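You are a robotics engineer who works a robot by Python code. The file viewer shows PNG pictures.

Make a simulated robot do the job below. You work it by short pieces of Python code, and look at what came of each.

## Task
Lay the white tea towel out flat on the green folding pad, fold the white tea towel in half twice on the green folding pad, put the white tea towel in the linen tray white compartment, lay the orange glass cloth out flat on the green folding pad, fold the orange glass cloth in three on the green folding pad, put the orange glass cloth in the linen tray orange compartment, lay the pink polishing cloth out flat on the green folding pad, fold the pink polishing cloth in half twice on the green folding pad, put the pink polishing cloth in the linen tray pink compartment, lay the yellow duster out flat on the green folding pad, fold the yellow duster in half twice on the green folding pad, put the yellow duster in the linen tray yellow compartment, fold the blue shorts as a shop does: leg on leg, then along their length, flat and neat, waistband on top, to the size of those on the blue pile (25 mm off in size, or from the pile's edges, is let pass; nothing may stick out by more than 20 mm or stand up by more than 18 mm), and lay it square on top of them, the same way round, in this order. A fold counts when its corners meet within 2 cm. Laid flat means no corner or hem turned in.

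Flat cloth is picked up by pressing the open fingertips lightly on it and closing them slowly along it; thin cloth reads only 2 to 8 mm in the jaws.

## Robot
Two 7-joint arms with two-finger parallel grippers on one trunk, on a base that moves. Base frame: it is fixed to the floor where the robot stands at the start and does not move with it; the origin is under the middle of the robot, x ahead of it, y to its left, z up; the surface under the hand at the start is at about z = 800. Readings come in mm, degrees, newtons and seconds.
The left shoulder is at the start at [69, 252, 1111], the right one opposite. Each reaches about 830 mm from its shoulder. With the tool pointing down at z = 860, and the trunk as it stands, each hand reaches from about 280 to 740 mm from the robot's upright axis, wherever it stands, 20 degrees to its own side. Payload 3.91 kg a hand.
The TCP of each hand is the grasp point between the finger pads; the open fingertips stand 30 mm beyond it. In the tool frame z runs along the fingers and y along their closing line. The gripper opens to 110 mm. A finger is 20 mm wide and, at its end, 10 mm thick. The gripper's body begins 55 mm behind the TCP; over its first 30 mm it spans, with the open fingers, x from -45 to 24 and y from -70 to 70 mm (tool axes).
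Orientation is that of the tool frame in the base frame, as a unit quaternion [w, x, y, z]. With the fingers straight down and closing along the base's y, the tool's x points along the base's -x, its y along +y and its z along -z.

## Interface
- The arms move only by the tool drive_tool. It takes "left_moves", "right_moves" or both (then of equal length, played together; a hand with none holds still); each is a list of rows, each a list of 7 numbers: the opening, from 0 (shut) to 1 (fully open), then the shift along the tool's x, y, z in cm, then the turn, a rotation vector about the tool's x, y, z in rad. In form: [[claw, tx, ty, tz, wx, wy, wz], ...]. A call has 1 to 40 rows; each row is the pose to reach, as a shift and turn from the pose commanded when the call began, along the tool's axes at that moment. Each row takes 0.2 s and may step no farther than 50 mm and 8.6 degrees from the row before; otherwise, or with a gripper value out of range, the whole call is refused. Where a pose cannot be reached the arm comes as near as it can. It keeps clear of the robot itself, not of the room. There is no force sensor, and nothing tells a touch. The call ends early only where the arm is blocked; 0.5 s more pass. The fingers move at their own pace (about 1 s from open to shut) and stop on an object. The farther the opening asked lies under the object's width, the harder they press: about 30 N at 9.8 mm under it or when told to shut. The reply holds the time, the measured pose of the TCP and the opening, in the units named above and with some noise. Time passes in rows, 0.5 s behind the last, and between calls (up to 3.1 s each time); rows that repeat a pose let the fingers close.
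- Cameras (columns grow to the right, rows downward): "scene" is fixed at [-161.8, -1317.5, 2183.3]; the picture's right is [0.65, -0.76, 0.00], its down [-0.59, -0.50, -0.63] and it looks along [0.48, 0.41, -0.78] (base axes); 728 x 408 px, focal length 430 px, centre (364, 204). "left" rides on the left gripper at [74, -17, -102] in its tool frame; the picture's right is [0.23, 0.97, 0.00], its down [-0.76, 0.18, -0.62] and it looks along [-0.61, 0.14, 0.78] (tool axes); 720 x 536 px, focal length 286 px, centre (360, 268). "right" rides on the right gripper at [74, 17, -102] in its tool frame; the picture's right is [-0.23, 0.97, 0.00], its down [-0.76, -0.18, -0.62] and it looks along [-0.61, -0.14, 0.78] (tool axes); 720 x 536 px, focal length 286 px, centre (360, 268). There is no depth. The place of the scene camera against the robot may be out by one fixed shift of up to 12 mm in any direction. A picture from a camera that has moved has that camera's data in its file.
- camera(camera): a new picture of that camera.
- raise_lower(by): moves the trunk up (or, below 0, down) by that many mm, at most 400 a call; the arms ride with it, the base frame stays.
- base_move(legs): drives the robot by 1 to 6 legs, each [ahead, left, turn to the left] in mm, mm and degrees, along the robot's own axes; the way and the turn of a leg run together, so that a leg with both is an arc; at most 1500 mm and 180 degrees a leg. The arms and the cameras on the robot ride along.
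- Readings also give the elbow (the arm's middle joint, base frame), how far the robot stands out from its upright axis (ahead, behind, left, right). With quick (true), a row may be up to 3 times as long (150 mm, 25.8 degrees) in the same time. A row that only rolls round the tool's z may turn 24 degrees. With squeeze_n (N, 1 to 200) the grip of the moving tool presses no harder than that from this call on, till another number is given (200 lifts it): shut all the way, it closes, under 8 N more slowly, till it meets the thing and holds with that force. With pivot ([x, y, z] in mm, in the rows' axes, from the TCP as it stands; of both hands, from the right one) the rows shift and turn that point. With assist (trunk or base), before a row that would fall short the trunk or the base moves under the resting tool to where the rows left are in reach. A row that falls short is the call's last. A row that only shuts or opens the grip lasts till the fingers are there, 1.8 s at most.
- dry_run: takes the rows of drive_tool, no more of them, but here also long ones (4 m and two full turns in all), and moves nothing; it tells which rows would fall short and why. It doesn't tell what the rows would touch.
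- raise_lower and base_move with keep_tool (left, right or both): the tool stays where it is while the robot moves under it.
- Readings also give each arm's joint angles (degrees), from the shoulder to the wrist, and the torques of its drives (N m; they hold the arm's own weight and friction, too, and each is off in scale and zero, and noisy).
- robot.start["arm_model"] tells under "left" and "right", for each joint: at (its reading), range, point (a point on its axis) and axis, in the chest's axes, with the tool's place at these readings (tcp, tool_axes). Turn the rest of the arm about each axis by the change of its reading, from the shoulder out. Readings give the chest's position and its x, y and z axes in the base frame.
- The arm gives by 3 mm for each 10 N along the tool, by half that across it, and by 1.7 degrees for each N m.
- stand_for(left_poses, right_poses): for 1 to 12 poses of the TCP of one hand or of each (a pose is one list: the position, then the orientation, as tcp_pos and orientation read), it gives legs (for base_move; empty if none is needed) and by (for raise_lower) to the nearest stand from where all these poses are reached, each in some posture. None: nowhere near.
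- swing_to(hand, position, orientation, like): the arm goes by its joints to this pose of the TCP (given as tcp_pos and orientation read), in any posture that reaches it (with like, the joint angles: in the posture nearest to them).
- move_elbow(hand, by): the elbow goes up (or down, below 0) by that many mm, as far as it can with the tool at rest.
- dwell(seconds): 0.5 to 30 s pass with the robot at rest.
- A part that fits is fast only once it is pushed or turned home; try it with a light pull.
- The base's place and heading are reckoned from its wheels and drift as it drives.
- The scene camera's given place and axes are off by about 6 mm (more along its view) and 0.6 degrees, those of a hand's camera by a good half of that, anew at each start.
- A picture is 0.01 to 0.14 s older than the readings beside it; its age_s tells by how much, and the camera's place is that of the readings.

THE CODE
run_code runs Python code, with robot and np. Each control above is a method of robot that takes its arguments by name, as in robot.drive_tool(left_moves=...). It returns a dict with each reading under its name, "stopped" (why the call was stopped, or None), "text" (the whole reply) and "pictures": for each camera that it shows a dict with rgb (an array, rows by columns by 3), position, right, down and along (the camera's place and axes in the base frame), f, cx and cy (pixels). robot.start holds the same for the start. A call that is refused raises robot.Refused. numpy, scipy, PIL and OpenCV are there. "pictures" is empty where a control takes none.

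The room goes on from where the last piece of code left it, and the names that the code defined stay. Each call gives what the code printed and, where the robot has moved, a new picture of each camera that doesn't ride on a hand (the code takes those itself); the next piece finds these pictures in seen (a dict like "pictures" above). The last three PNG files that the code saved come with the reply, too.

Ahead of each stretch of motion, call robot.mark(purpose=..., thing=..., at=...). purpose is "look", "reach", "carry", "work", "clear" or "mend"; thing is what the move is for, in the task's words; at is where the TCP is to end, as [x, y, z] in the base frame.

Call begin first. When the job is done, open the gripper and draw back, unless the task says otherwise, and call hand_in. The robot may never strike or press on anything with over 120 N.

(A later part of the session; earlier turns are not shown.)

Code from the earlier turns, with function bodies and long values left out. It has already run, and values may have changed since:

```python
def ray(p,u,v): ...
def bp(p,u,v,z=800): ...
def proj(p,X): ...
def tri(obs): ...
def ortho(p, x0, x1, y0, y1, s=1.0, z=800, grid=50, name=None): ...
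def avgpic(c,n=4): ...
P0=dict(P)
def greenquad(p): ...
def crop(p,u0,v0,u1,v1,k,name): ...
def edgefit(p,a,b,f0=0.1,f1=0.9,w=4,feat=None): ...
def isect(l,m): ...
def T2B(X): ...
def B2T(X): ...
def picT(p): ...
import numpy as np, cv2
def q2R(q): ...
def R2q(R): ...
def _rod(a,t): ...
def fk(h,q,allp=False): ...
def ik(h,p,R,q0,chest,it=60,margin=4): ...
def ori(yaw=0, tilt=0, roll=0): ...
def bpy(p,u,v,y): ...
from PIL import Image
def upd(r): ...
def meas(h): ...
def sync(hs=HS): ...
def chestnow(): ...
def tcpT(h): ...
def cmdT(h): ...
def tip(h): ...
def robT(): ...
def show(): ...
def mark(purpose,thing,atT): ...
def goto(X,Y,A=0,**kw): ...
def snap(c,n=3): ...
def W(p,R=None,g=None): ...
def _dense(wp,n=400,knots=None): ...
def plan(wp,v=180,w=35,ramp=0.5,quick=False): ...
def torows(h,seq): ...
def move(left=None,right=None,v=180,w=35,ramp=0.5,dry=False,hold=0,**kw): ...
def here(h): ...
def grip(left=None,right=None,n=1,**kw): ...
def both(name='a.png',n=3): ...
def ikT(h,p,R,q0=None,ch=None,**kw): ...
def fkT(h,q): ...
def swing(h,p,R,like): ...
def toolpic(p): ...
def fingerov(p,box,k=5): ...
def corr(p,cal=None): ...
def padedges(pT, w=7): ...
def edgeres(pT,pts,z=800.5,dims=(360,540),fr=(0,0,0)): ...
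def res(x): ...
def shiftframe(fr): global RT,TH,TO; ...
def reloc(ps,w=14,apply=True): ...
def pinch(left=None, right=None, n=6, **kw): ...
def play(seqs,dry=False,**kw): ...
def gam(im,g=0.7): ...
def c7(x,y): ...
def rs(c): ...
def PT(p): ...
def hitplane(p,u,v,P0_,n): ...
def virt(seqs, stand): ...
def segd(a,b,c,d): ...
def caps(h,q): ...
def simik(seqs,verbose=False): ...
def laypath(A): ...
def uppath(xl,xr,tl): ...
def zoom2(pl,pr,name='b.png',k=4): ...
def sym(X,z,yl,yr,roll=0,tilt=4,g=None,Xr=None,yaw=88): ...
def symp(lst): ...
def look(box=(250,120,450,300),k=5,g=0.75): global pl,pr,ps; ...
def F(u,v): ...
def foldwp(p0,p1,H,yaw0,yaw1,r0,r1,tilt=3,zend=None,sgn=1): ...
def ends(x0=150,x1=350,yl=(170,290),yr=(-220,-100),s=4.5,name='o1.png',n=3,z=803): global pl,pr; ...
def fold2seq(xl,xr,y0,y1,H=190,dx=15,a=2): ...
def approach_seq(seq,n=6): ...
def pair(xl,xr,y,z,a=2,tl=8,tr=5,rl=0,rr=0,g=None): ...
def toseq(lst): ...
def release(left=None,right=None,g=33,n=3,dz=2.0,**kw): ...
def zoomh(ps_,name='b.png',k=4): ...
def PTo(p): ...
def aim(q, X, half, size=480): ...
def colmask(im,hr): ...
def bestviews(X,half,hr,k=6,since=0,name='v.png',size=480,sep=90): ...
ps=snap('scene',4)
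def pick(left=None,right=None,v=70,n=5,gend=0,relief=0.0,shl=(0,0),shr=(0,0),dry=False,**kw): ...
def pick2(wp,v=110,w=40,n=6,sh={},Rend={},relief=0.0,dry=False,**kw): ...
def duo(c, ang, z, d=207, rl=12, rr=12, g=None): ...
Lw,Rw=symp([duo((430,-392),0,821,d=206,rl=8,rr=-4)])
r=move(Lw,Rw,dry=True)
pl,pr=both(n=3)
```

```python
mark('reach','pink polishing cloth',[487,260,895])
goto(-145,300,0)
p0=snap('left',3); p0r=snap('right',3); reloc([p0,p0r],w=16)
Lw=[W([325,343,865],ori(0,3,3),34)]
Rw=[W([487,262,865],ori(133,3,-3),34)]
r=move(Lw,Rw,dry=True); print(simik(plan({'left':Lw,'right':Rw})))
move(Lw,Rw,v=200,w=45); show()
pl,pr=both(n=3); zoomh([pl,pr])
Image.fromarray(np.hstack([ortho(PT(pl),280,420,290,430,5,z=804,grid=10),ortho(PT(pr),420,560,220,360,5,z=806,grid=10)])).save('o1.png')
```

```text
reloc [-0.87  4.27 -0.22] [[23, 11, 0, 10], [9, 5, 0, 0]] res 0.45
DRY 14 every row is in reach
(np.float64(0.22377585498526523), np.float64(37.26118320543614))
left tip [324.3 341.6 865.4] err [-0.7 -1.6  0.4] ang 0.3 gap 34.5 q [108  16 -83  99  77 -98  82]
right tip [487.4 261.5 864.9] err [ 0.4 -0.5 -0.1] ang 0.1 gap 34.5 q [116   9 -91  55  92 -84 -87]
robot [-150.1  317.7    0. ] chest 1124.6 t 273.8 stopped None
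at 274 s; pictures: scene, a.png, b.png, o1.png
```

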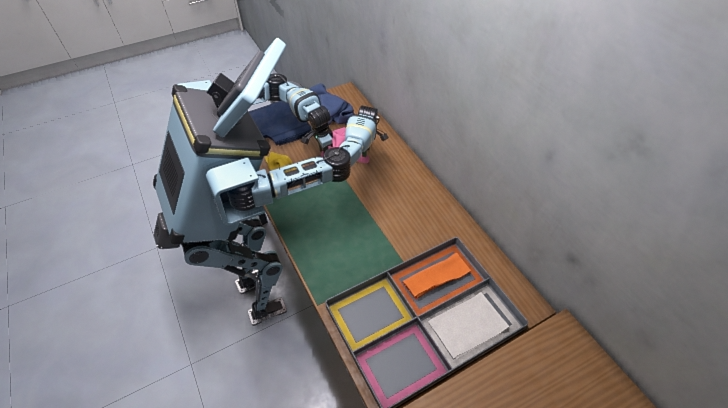

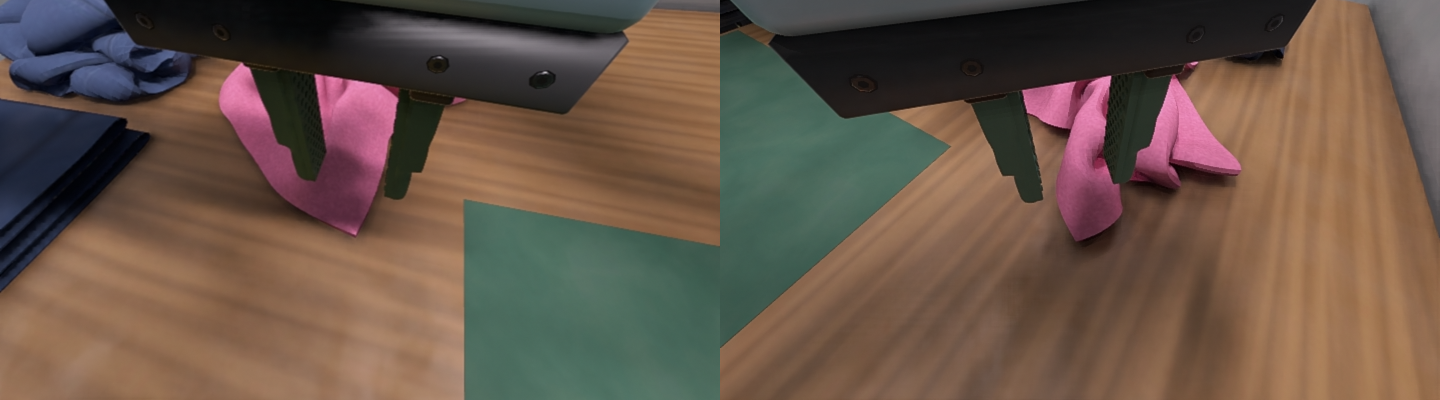

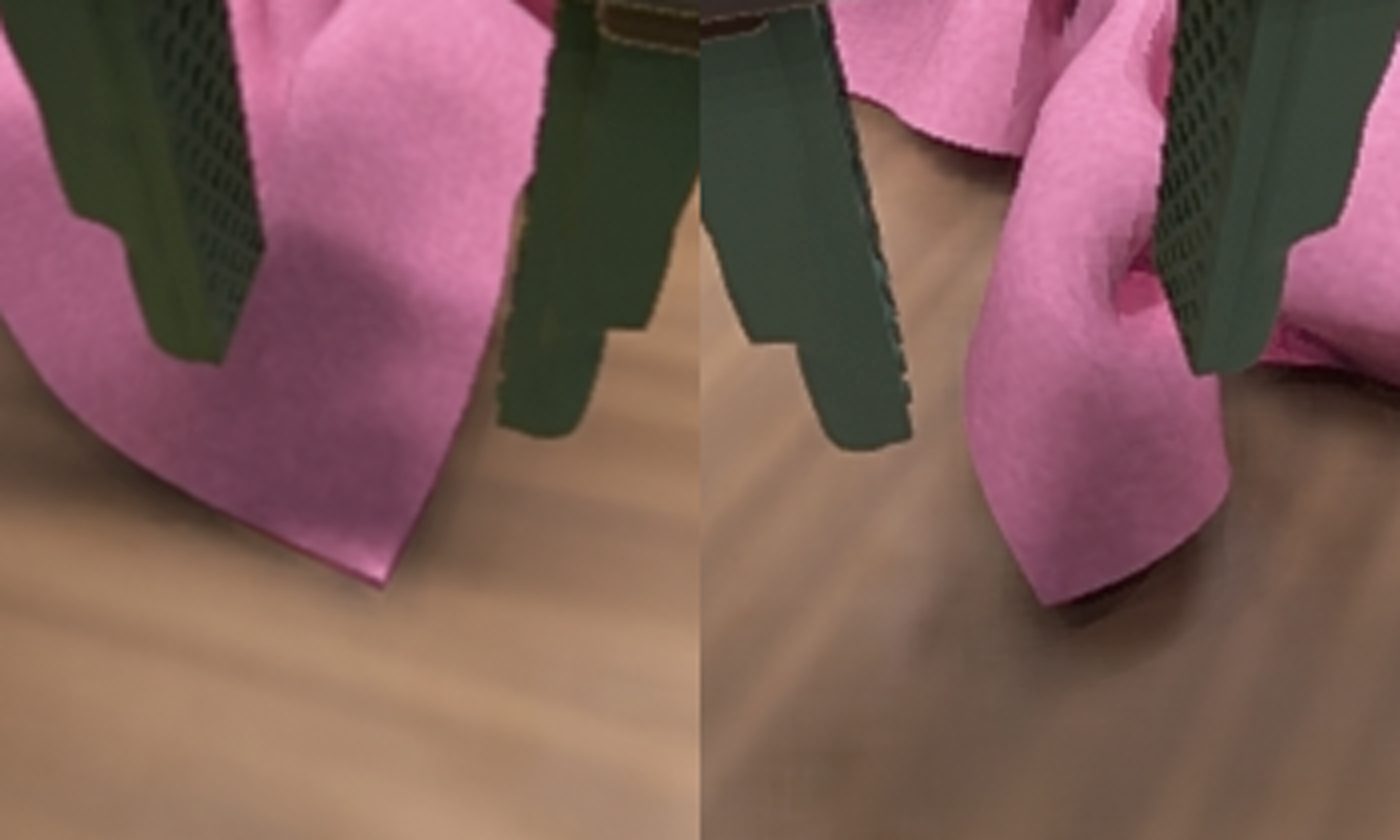

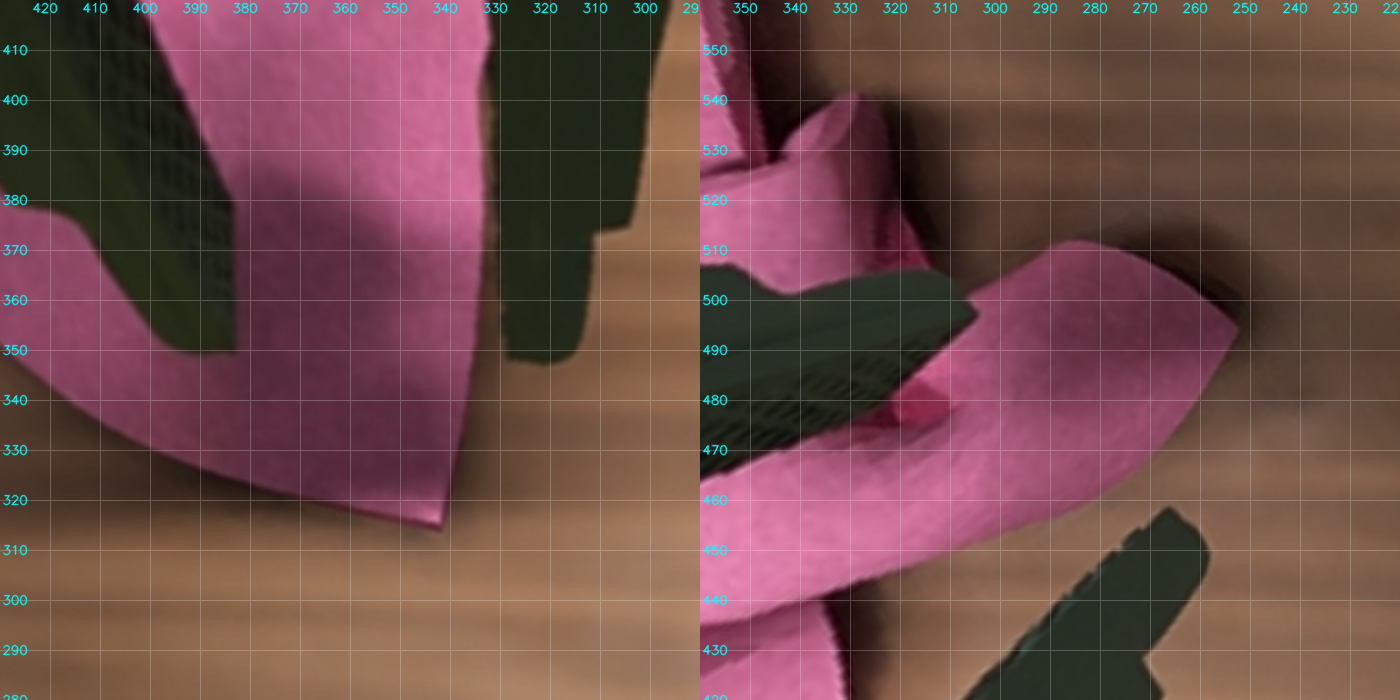

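```python
mark('reach','pink polishing cloth',[487,268,832])
Lw=[W([328,343,822],ori(-10,2,3),34),W([328,343,800])]
Rw=[W([483,261.5,826],ori(146,2,-3),34),W([483,261.5,800])]
pick2({'left':Lw,'right':Rw},v=70,n=5,sh={'left':(1.5,8),'right':(4,7)},relief=1); show()
p1,p2=snap('left',1),snap('right',1); zoomh([p1,p2],'a.png')
mark('carry','pink polishing cloth',[487,268,880])
move([W([331,354,850],ori(-12,3,0))],[W([487,270,850],ori(138,3,0))],v=90); show()
pl,pr=snap('left',2),snap('right',2); zoomh([pl,pr],'b.png')
```

```text
left tip [327.8 348.6 806.5] err [-1.8 -2.4  5.5] ang 0.3 gap 5.9 q [104  17 -88  97  73 -92  70]
right tip [486.6 265.5 804.8] err [-0.4 -3.   3.8] ang 0.2 gap 5.4 q [ 111    6  -93   49   89  -79 -102]
robot [-150.1  317.7    0. ] chest 1124.8 t 277.2 stopped None
left tip [331.7 353.3 850.4] err [ 0.8 -0.8  0.4] ang 0.1 gap 2.5 q [107  20 -83 100  77 -94  68]
right tip [487.4 270.5 849.4] err [ 0.4  0.6 -0.6] ang 0.2 gap 2.8 q [115   4 -91  47  91 -87 -95]
robot [-150.1  317.7    0. ] chest 1125.5 t 278.9 stopped None
at 279 s; pictures: scene, a.png, b.png
```

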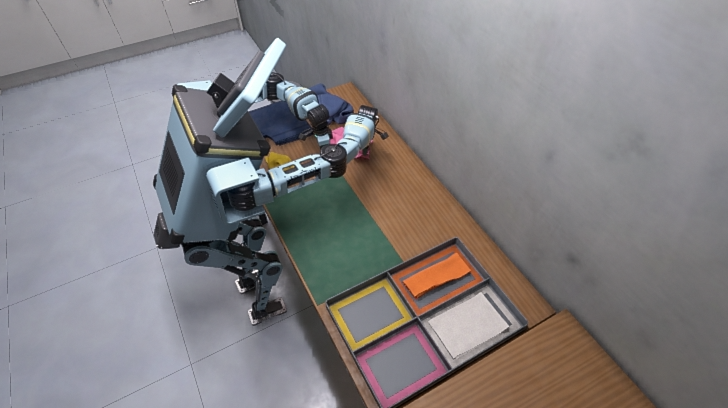

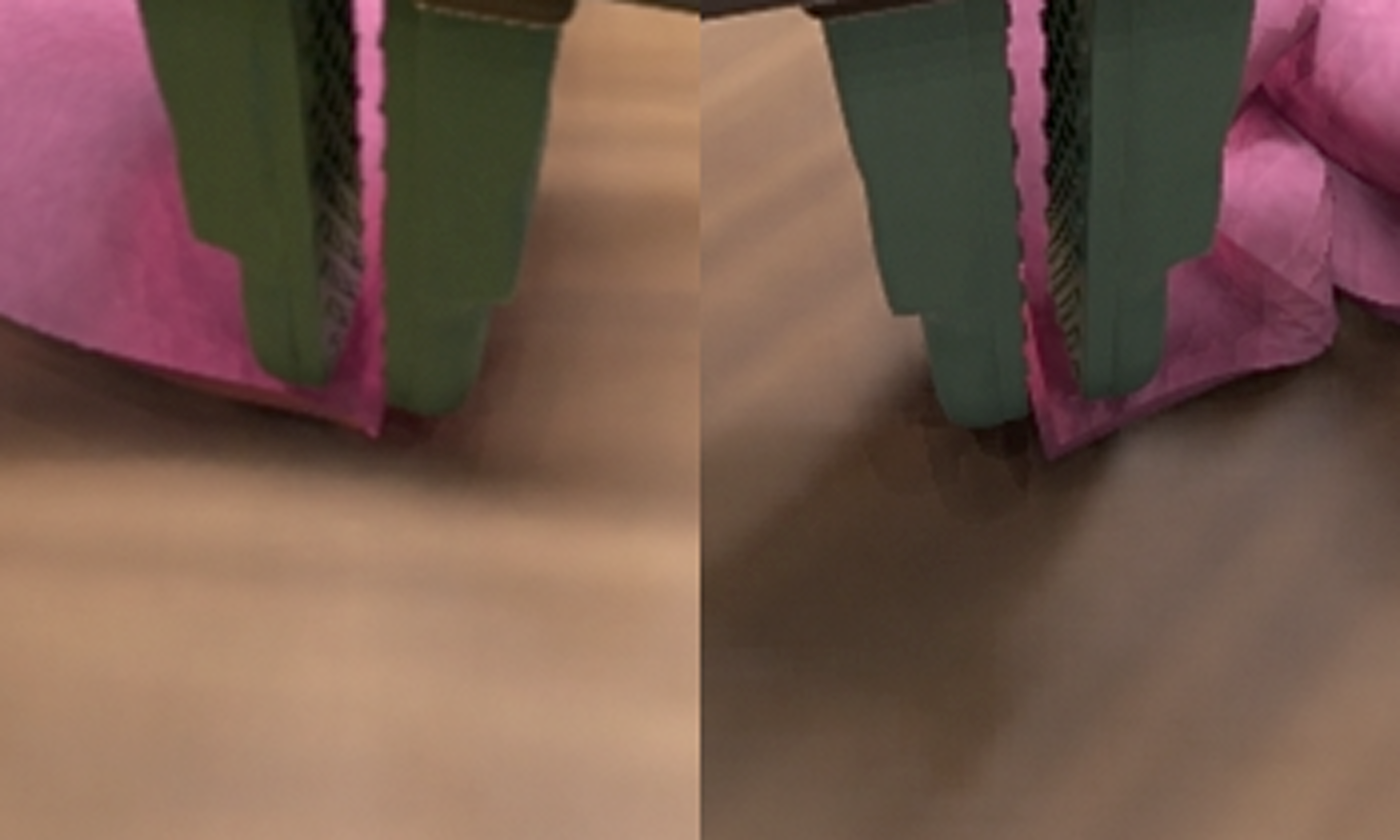

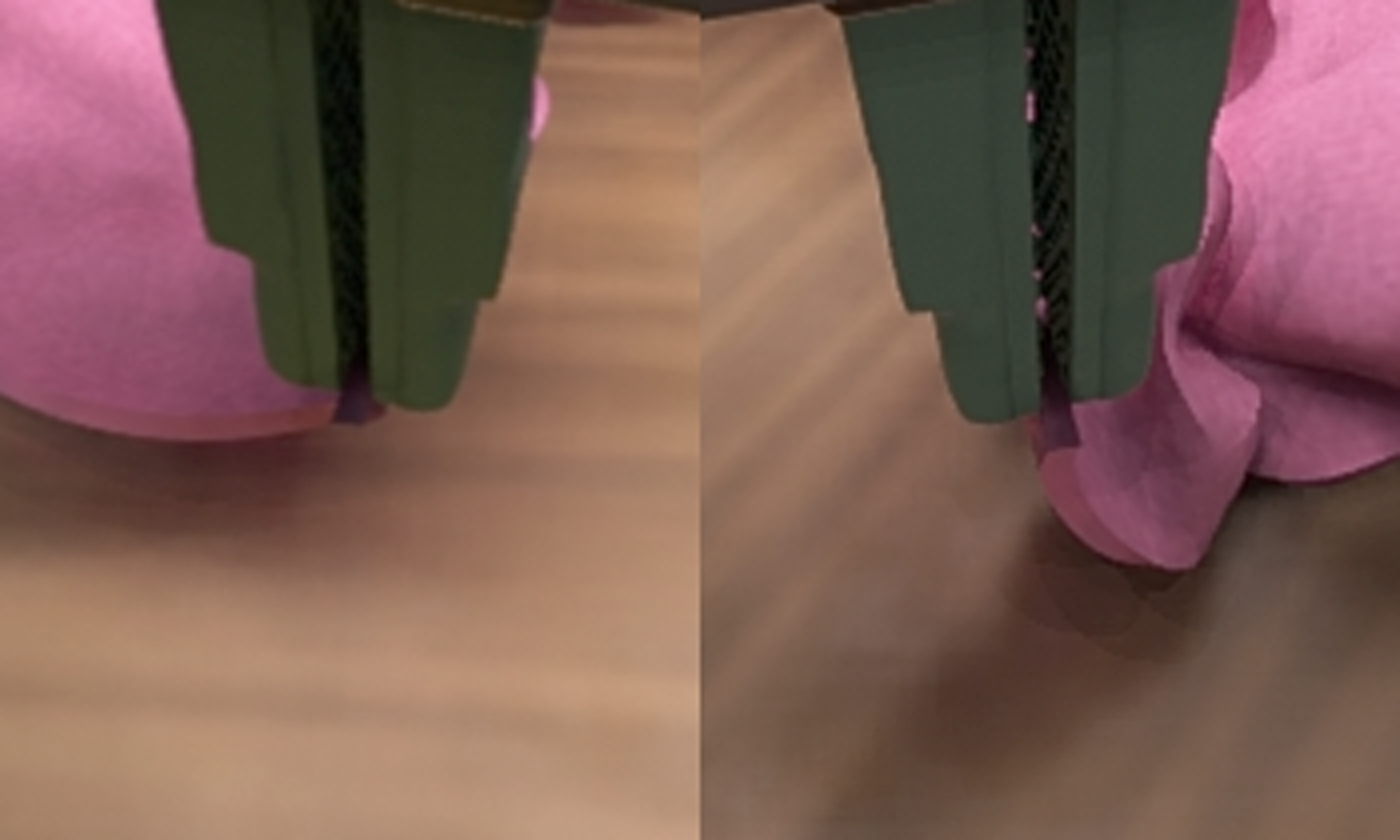

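```python
Lw=[W([390,385,960],ori(-45,8,8)),W([505,437,1140],ori(-90,12,26))]
Rw=[W([490,235,960],ori(118,8,-8)),W([505,197,1140],ori(90,12,-26))]
r=move(Lw,Rw,dry=True); print(simik(plan({'left':Lw,'right':Rw})))
if 'every row' in r['text']:
    mark('carry','pink polishing cloth',[330,-120,1165])
    move(Lw,Rw,v=170,w=40); show(); goto(-320,0,0); show()
```

```text
DRY 14 every row is in reach
(np.float64(0.2974359899046139), np.float64(84.27170941289333))
left tip [ 505.5  436.8 1140. ] err [ 0.4 -0.2 -0.1] ang 0.2 gap 2.4 q [131  25 -71  76  82 -91 -37]
right tip [ 506.4  195.2 1139.2] err [ 1.4 -1.9 -0.8] ang 0.1 gap 2.8 q [138  26 -82  75  89 -85 -37]
robot [-150.1  317.7    0. ] chest 1125.4 t 282.3 stopped None
left tip [ 332.1  111.2 1138.5] err [0. 0. 0.] ang 0.0 gap 2.4 q [131  25 -71  76  82 -91 -36]
right tip [ 333.2 -130.3 1140.2] err [0. 0. 0.] ang 0.0 gap 2.8 q [138  26 -82  75  89 -85 -37]
robot [-319.1   -1.6   -0.5] chest 1125.4 t 285.8 stopped None
at 286 s; pictures: scene
```

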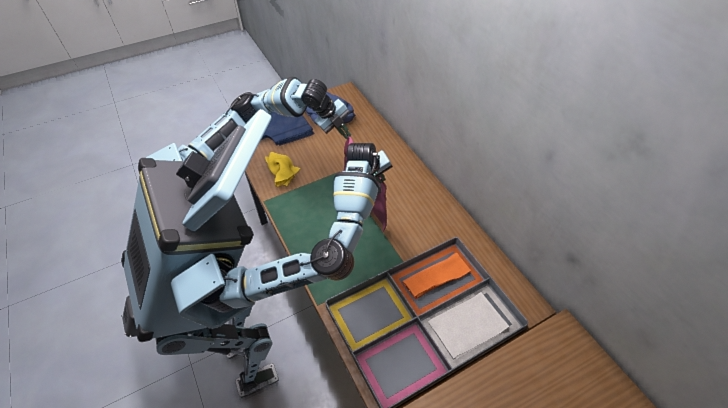

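```python
look((290,120,440,280),6); reloc([pl,pr])
```

```text
reloc [ 0.29 -2.95 -0.2 ] [[0, 20, 30, 0], [28, 14, 0, 0]] res 1.83
at 287 s; pictures: a.png, b.png
```

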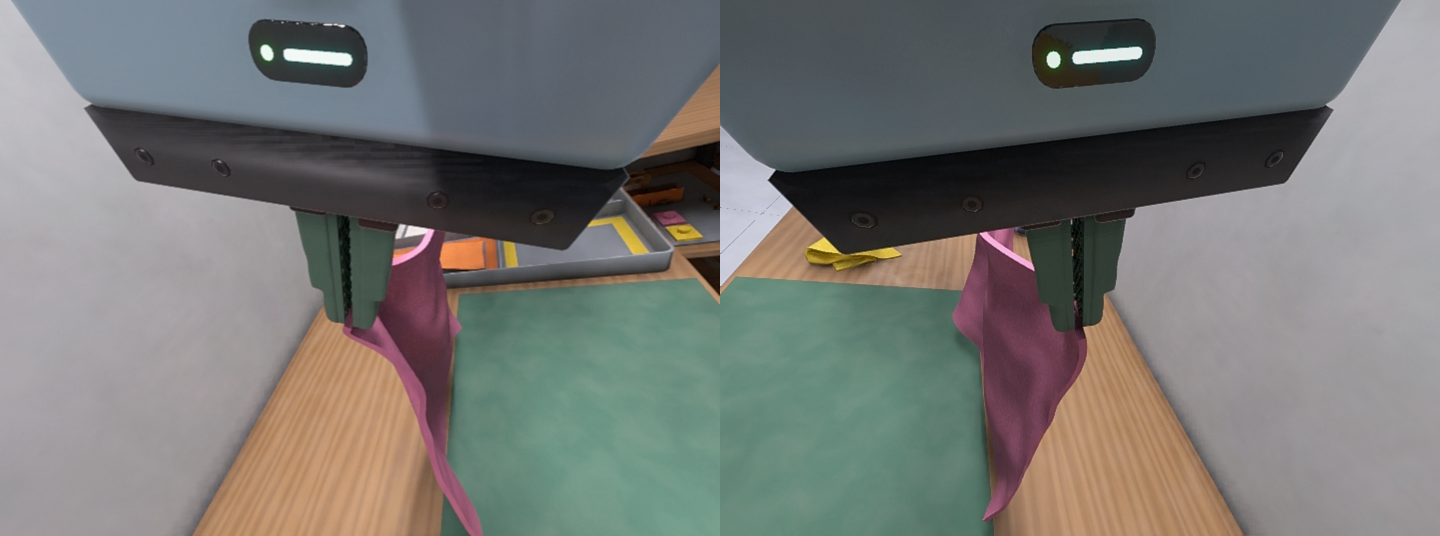

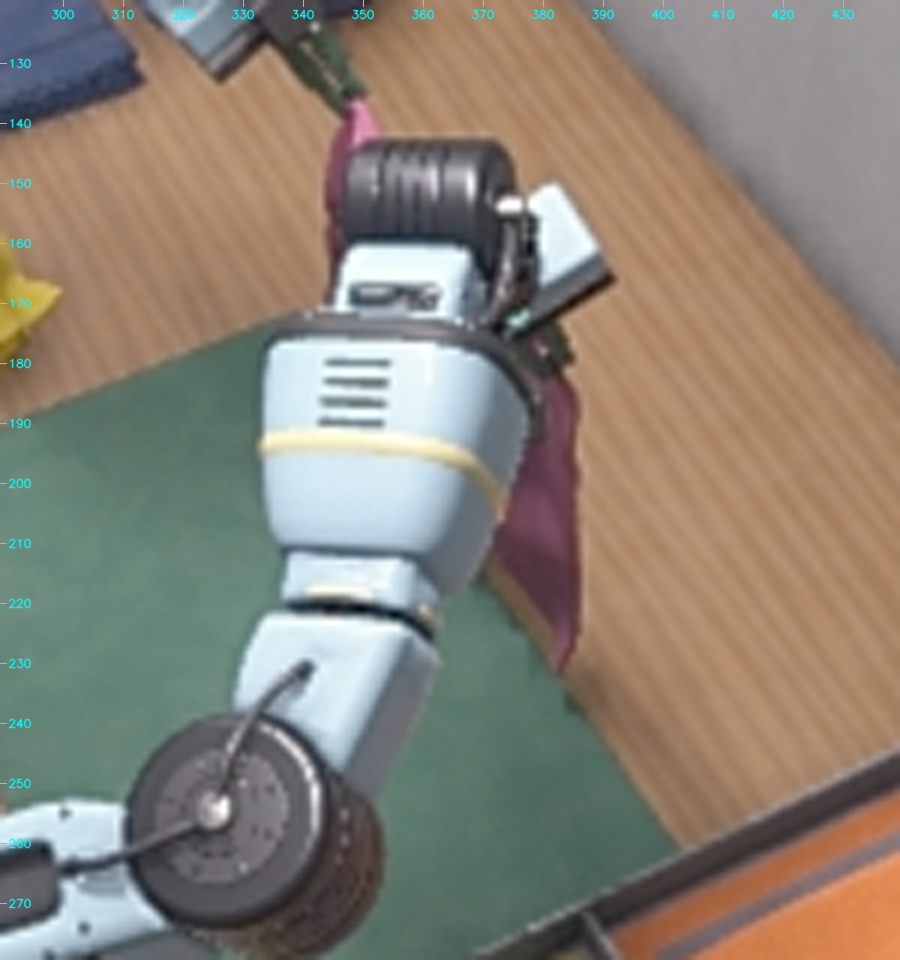

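```python
X,r_=tri([(PT(pr),*F(263,520)),(PT(ps),382.5,232)]); print(X.round(),r_)
X2,r_=tri([(PT(pr),*F(263,520)),(PT(pl),*F(460,330))]); print(X2.round(),r_)
print(bp(PT(pr),*F(952-720,316),X[2]).round())
for p_,pts in((pl,[(395,262),(415,252),(430,238),(434,228)]),(pr,[(1030-720,267),(1005-720,252),(985-720,238)])):
    for uv in pts:
        o,d=ray(PT(p_),*F(*uv)); print([ (o+d*(y-o[1])/d[1]).round().tolist() for y in(40,-10,-60)])
```

```text
[ 342. -137.  847.] [array([-0.6, -0.2]), array([-0.2, -0. ])]
[ 344. -134.  838.] [array([-0.3,  0.1]), array([-0.2, -0. ])]
[309. 149. 847.]
[[333.0, 40.0, 1114.0], [356.0, -10.0, 1080.0], [378.0, -60.0, 1046.0]]
[[316.0, 40.0, 1121.0], [333.0, -10.0, 1088.0], [351.0, -60.0, 1056.0]]
[[302.0, 40.0, 1130.0], [316.0, -10.0, 1101.0], [329.0, -60.0, 1071.0]]
[[298.0, 40.0, 1137.0], [310.0, -10.0, 1110.0], [322.0, -60.0, 1083.0]]
[[369.0, 40.0, 1046.0], [349.0, -10.0, 1082.0], [329.0, -60.0, 1117.0]]
[[336.0, 40.0, 1062.0], [322.0, -10.0, 1095.0], [308.0, -60.0, 1128.0]]
[[312.0, 40.0, 1076.0], [303.0, -10.0, 1106.0], [293.0, -60.0, 1136.0]]
at 287 s; pictures: none, as the robot has not moved
```

```python
Lw,Rw=symp([sym(385,1122,135,-135,33,10,yaw=90),sym(345,1060,136,-136,31,10,yaw=90),sym(255,1032,136,-136,26,8,yaw=90),sym(150,935,136,-136,18,6,yaw=90),sym(72,845,136,-136,11,5,yaw=90),sym(42,811,136,-136,8,4,yaw=90)])
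r=move(Lw,Rw,dry=True)
if 'every row' in r['text']:
    mark('work','pink polishing cloth',[40,-138,840])
    move(Lw,Rw,v=150); show()
    look(); zoomh([pl,pr],'c.png')
```

```text
DRY 18 every row is in reach
left tip [ 42.1 133.9 814.6] err [ 0.  -2.1  3.6] ang 0.2 gap 2.4 q [101  44 -90 136  64 -87   3]
right tip [  42.1 -135.8  812.3] err [-0.3  0.   1.3] ang 0.8 gap 2.3 q [ 112   42 -102  136   66  -79    8]
robot [-3.195e+02  0.000e+00 -3.000e-01] chest 1122.8 t 293.0 stopped None
at 293 s; pictures: scene, a.png, b.png, c.png
```

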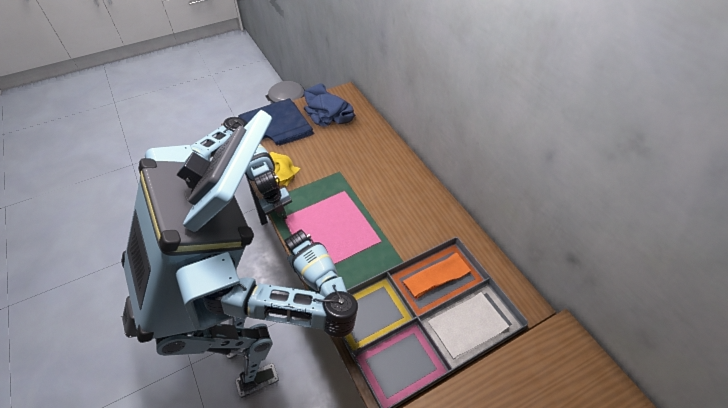

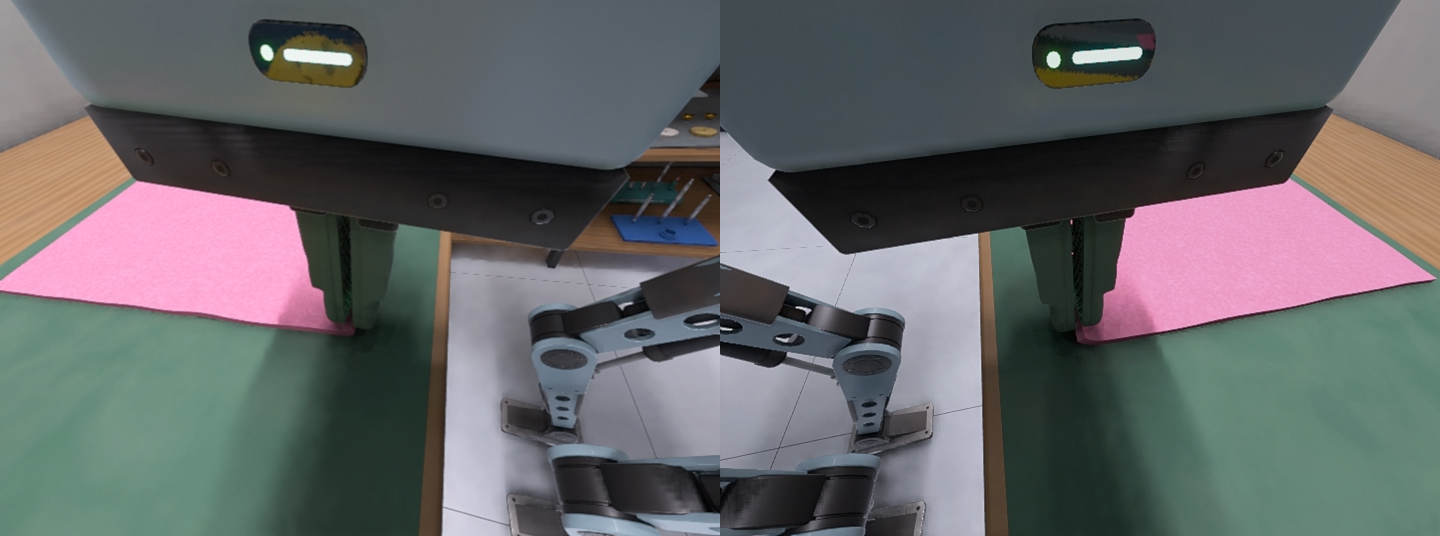

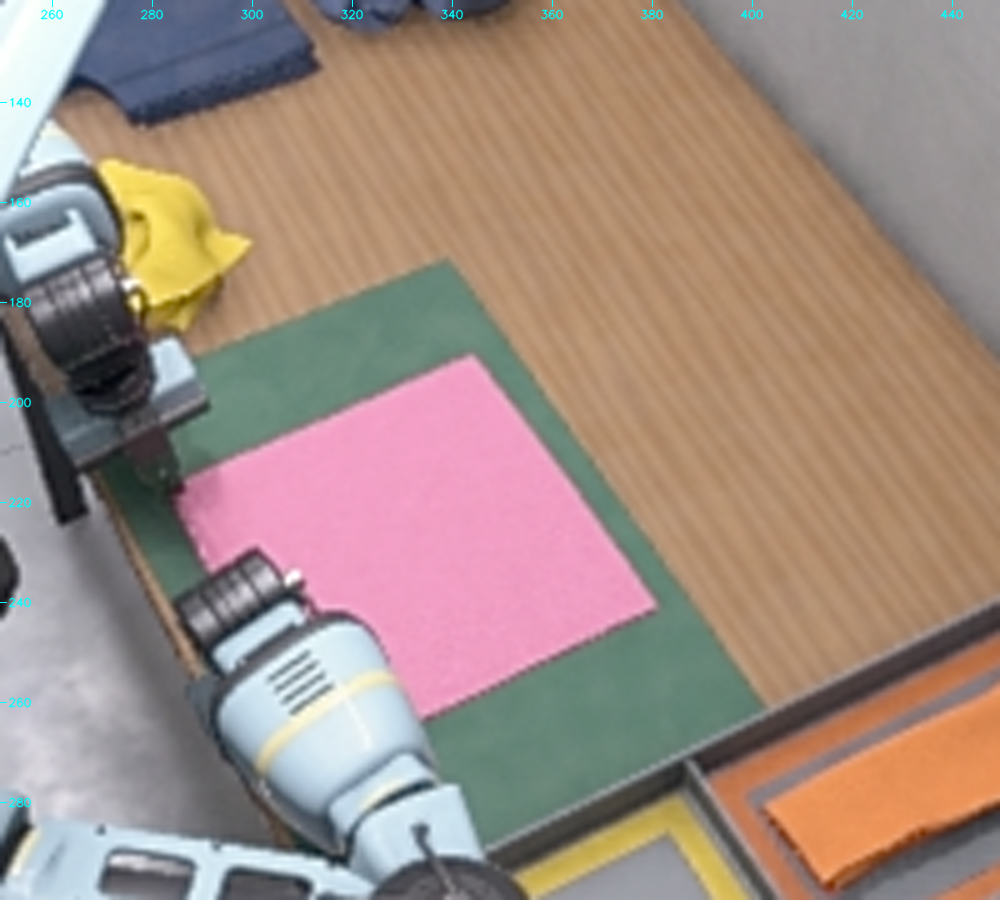

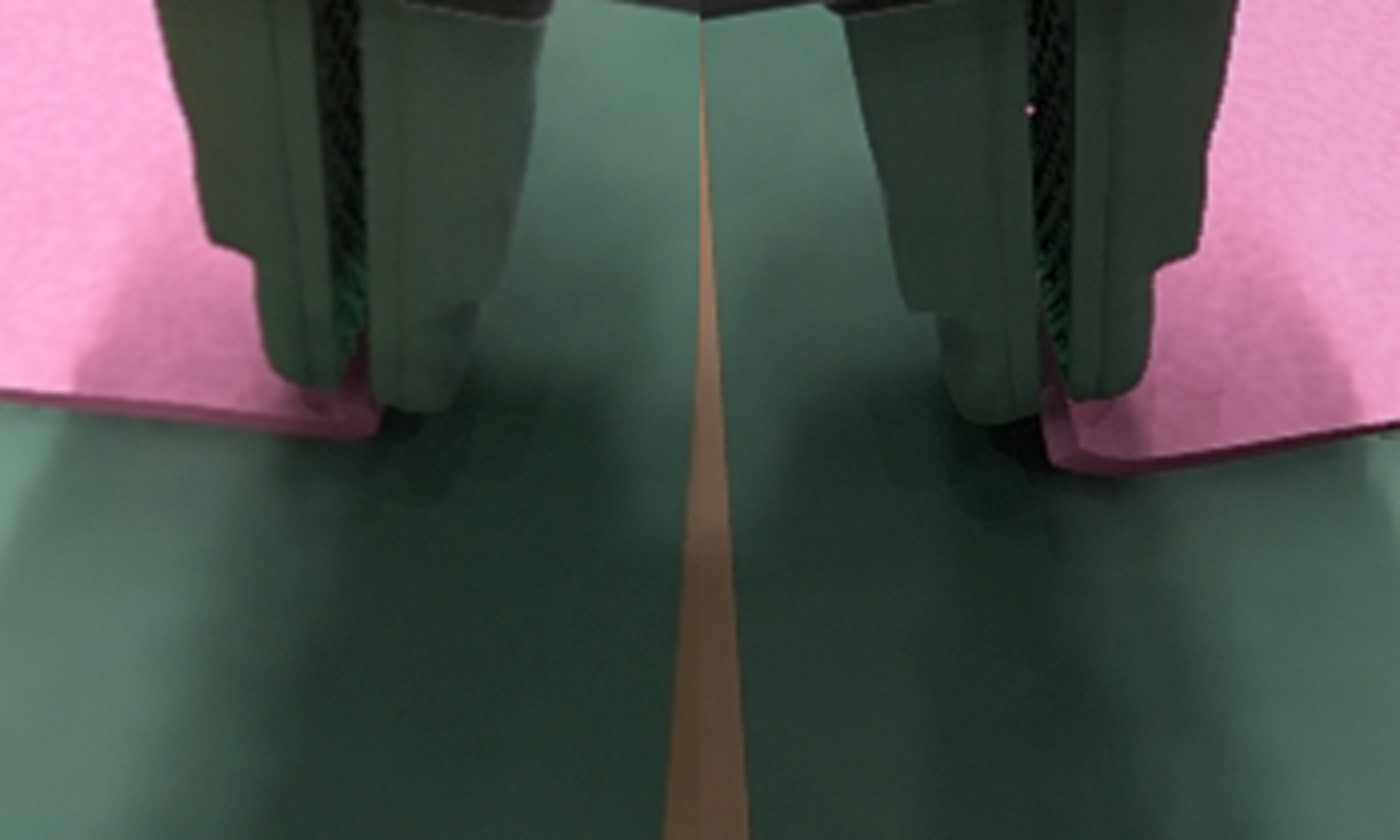

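```python
mark('clear','pink polishing cloth',[40,-138,885])
release((-6,0),(-6,0),g=34,dz=0)
move([W([40,136,856],ori(-90,4,3),34)],[W([40,-136,856],ori(90,4,-3),34)],v=100); show()
pl,pr=both(n=3); reloc([pl,pr],w=6); ps=snap('scene',4)
Image.fromarray(np.hstack([ortho(PT(pl),0,130,70,200,5,z=805,grid=10),ortho(PT(pr),0,130,-200,-70,5,z=805,grid=10)])).save('o1.png')
ortho(PT(ps),0,370,-200,200,2.4,z=805,grid=20,name='o2.png');
```

```text
left tip [ 40.4 135.2 857.7] err [ 0.2 -0.8  1.7] ang 0.4 gap 33.4 q [106  44 -84 135  78 -90   1]
right tip [  40.9 -136.3  856.9] err [ 0.6 -0.3  0.9] ang 0.5 gap 33.7 q [117  42 -96 135  80 -82   3]
robot [-3.196e+02 -0.000e+00 -3.000e-01] chest 1122.8 t 295.2 stopped None
reloc [-0.39 -0.    0.62] [[0, 10, 0, 4], [0, 10, 0, 4]] res 0.68
at 295 s; pictures: scene, a.png, o1.png, o2.png
```

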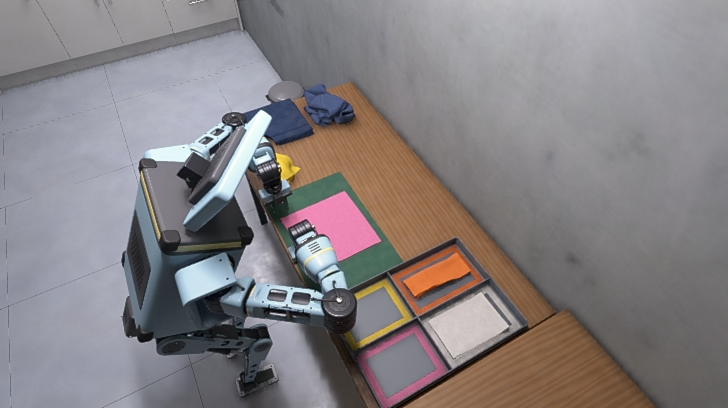

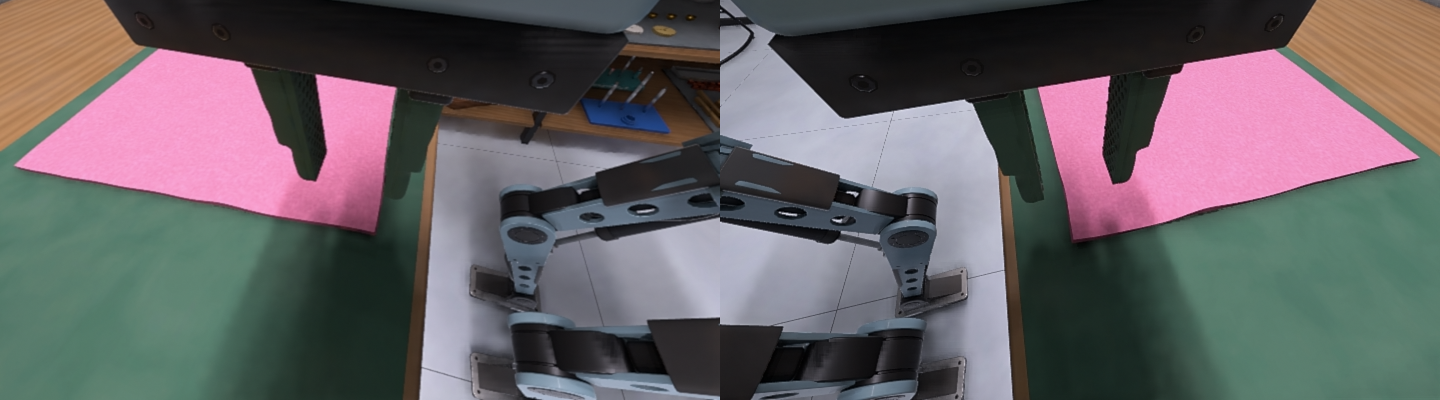

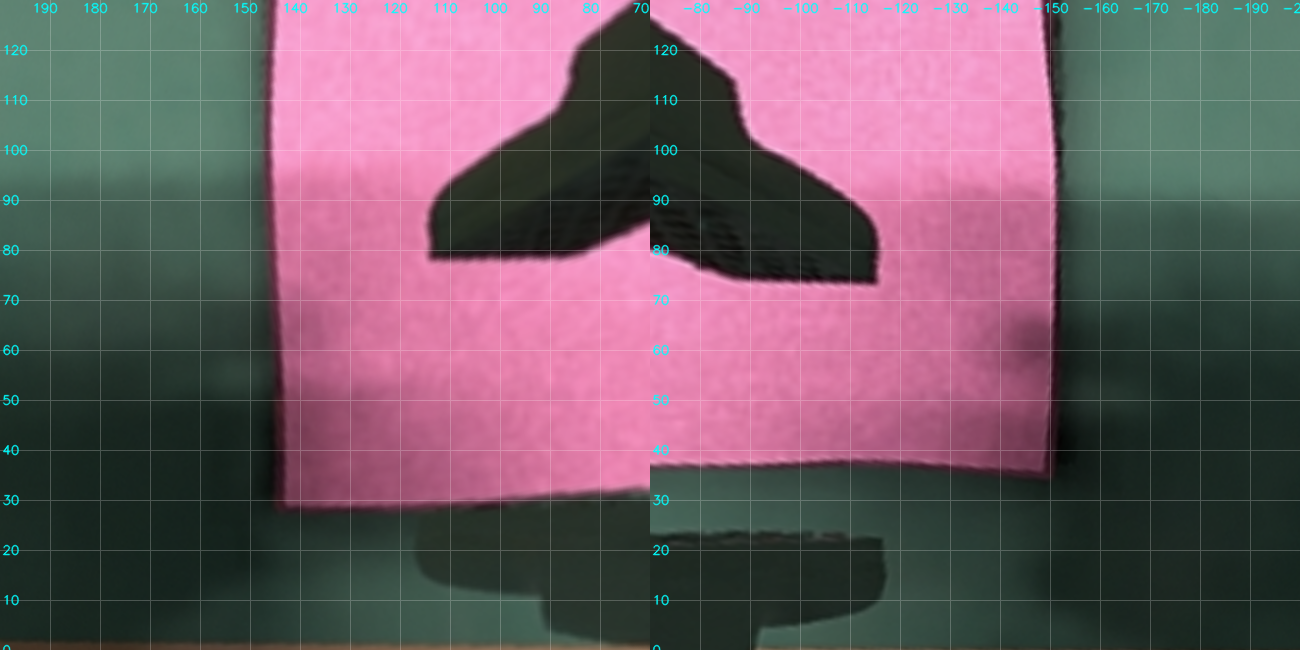

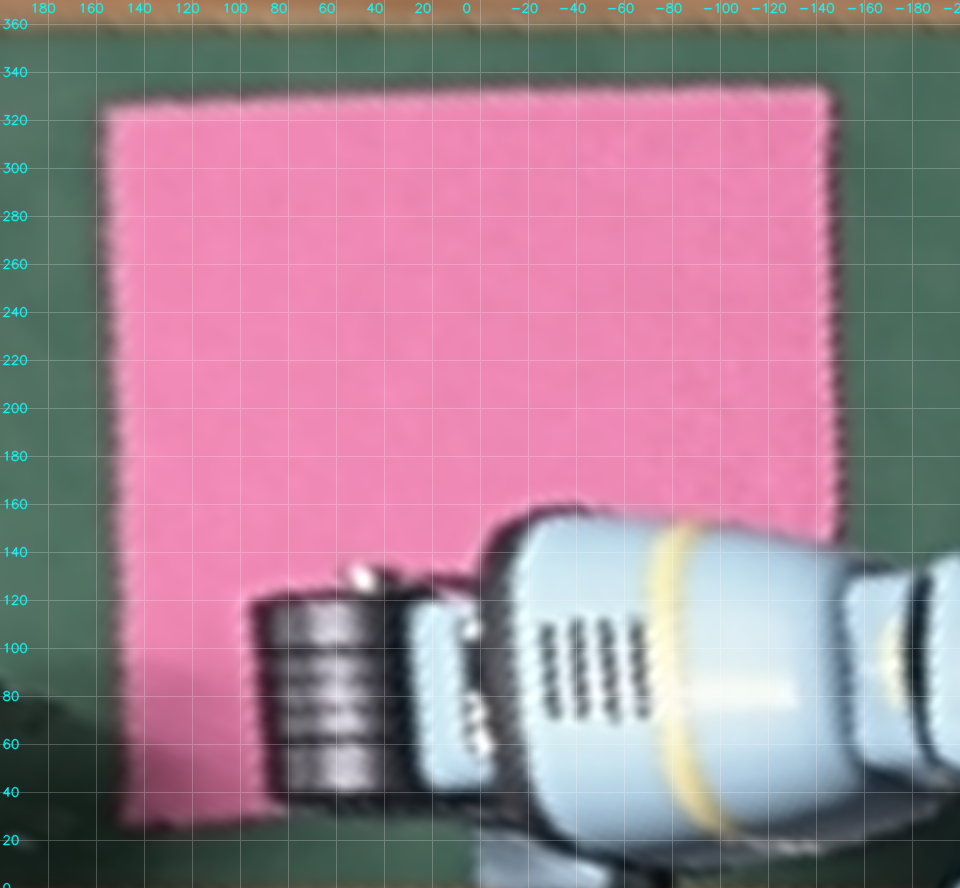

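```python
mark('reach','pink polishing cloth',[52,-137,832])
pick2({'left':[W([33,130,820],ori(-89,3,4),34),W([33,130,801])],'right':[W([40,-137,820],ori(90,3,-4),34),W([40,-137,801])]},v=60,n=5,sh={'left':(12,0),'right':(12,0)},relief=1.5); show()
p1,p2=snap('left',1),snap('right',1); zoomh([p1,p2],'a.png')
mark('work','pink polishing cloth',[66,-137,860])
move([W([59,130,830],ori(-89,3,0))],[W([66,-137,830],ori(90,3,0))],v=70); show()
pl,pr=snap('left',2),snap('right',2); zoomh([pl,pr],'b.png'); ps=snap('scene',4); ortho(PT(ps),200,370,-200,200,2.4,z=805,grid=20,name='o2.png');
```

```text
left tip [ 47.3 129.7 809.7] err [ 2.  -0.2  7.2] ang 0.6 gap 3.2 q [101  42 -90 132  68 -87   3]
right tip [  50.6 -136.5  805.7] err [-1.6  0.2  3.2] ang 0.7 gap 5.5 q [ 111   41 -101  130   71  -78    1]
robot [-319.1    3.4   -0.9] chest 1127.3 t 298.5 stopped None
left tip [ 60.  129.5 830.8] err [ 0.9 -0.6  0.8] ang 0.2 gap 3.0 q [104  41 -87 128  77 -89  -2]
right tip [  67.8 -138.3  830.2] err [ 1.7 -1.4  0.2] ang 0.3 gap 2.5 q [114  40 -98 125  81 -80  -5]
robot [-319.1    3.4   -0.9] chest 1126.8 t 300.0 stopped None
at 300 s; pictures: scene, a.png, b.png, o2.png
```

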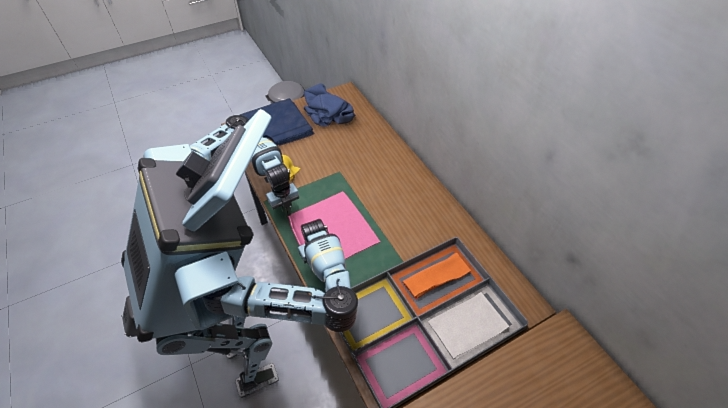

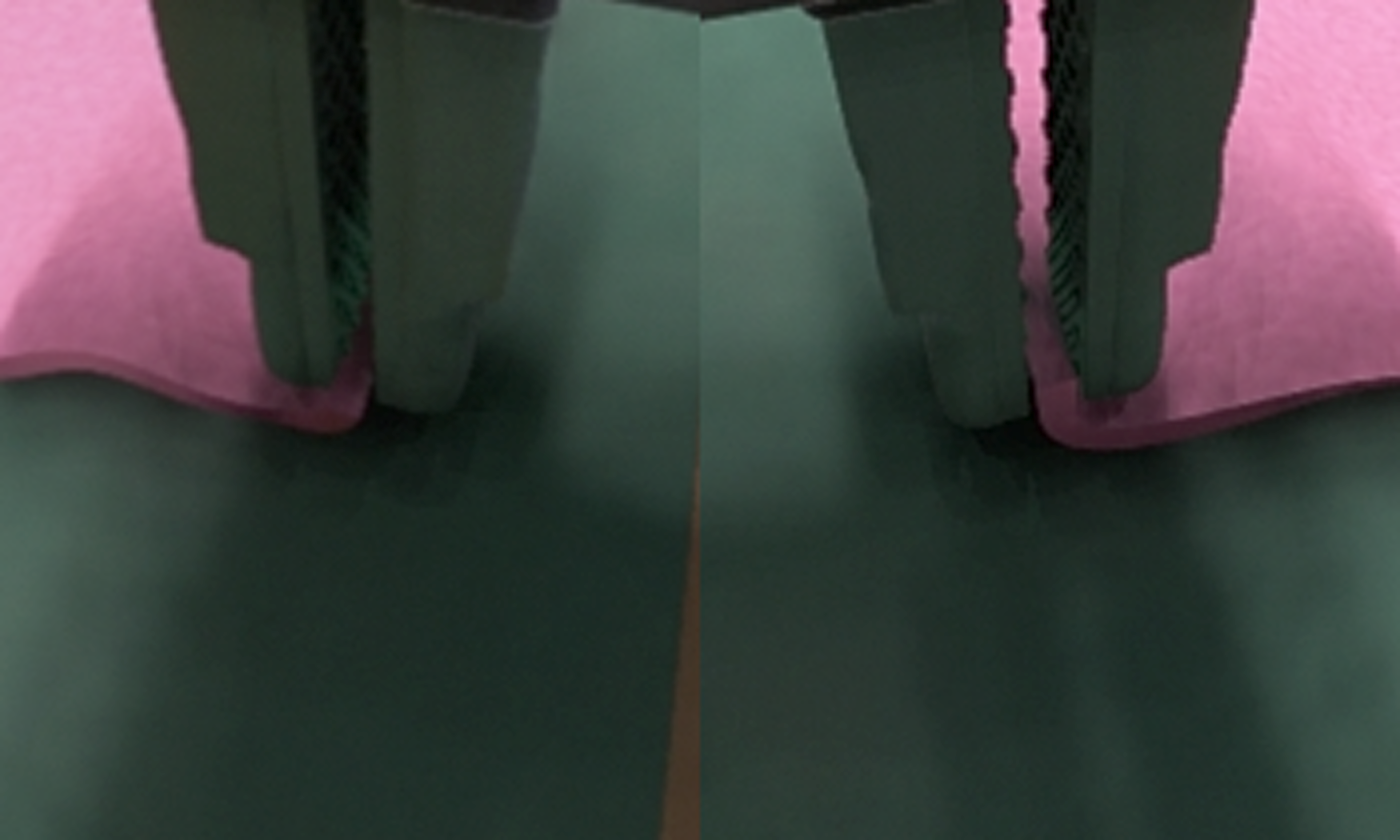

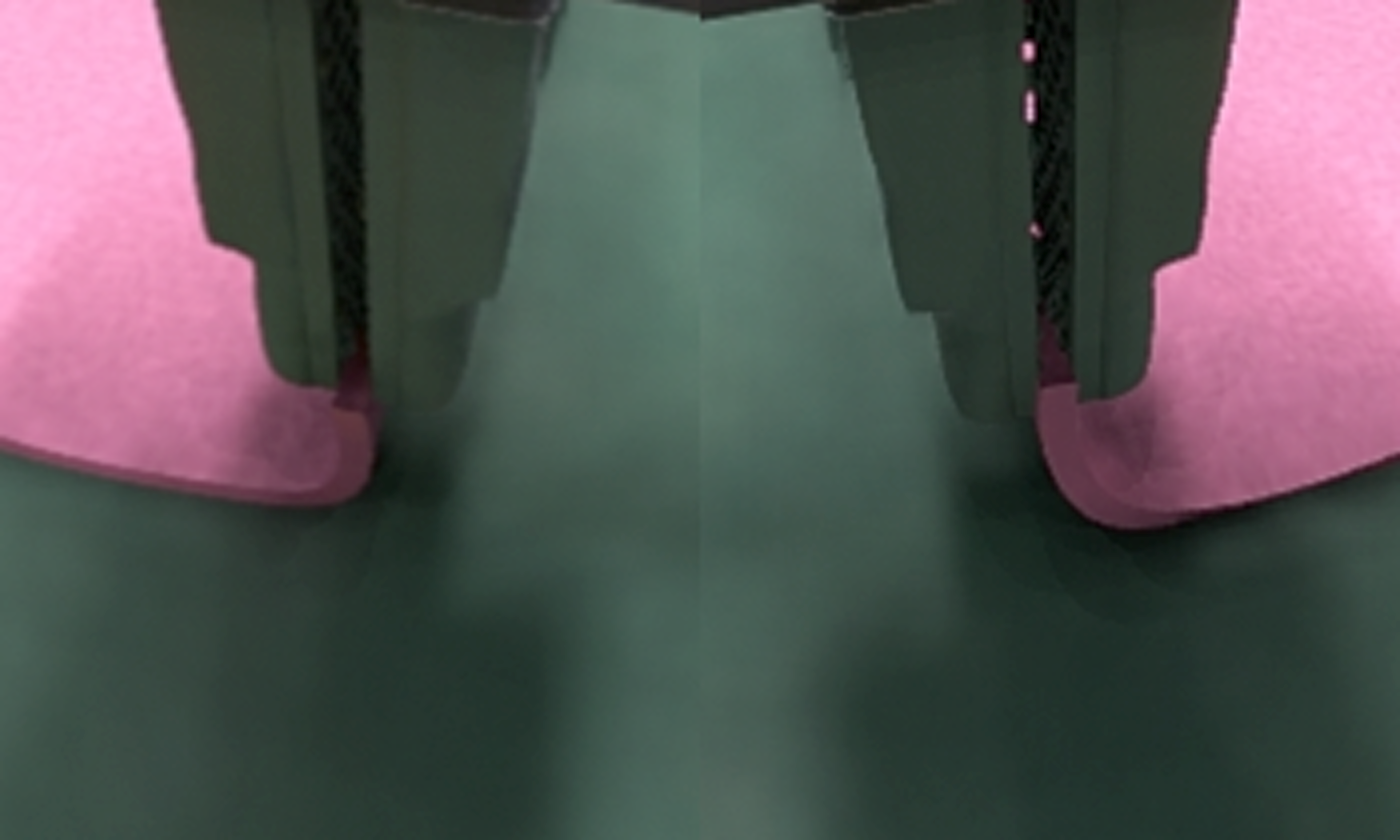

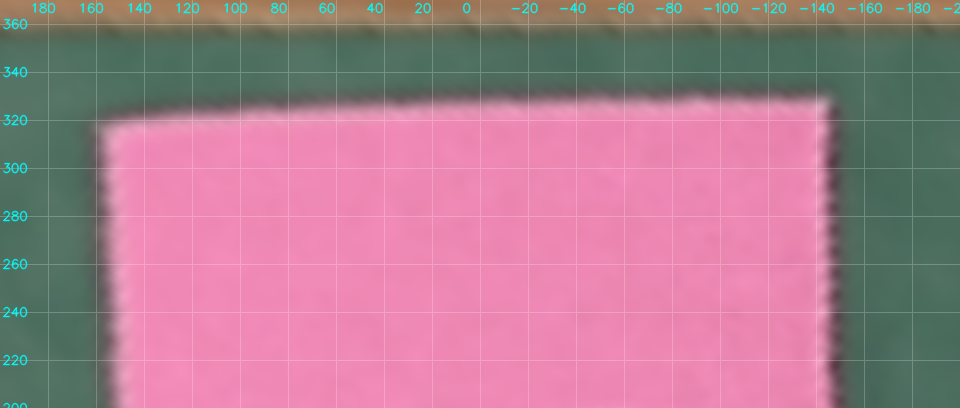

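```python
Lw=foldwp(np.array([45,130,800.]),[309,141,817],118,-89,-88,0,-10)
Rw=foldwp(np.array([52,-137,800.]),[316,-130,817],118,90,92,0,-10,sgn=-1)
r=move(Lw,Rw,dry=True)
if 'every row' in r['text']:
    mark('work','pink polishing cloth',[321,-130,846])
    move(Lw,Rw,v=130); show()
    ends(150,350,(80,190),(-180,-70),5,z=806); zoomh([pl,pr])
```

```text
DRY 12 every row is in reach
left tip [309.1 139.  817. ] err [-0.1 -1.9 -0. ] ang 0.3 gap 2.9 q [108  14 -82  48  87 -93 -54]
right tip [ 315.7 -129.8  818. ] err [-0.3  0.   1. ] ang 0.4 gap 2.5 q [112   6 -92  36  96 -90 -64]
robot [-319.2    3.4   -0.9] chest 1126.4 t 303.7 stopped None
at 304 s; pictures: scene, o1.png, b.png
```

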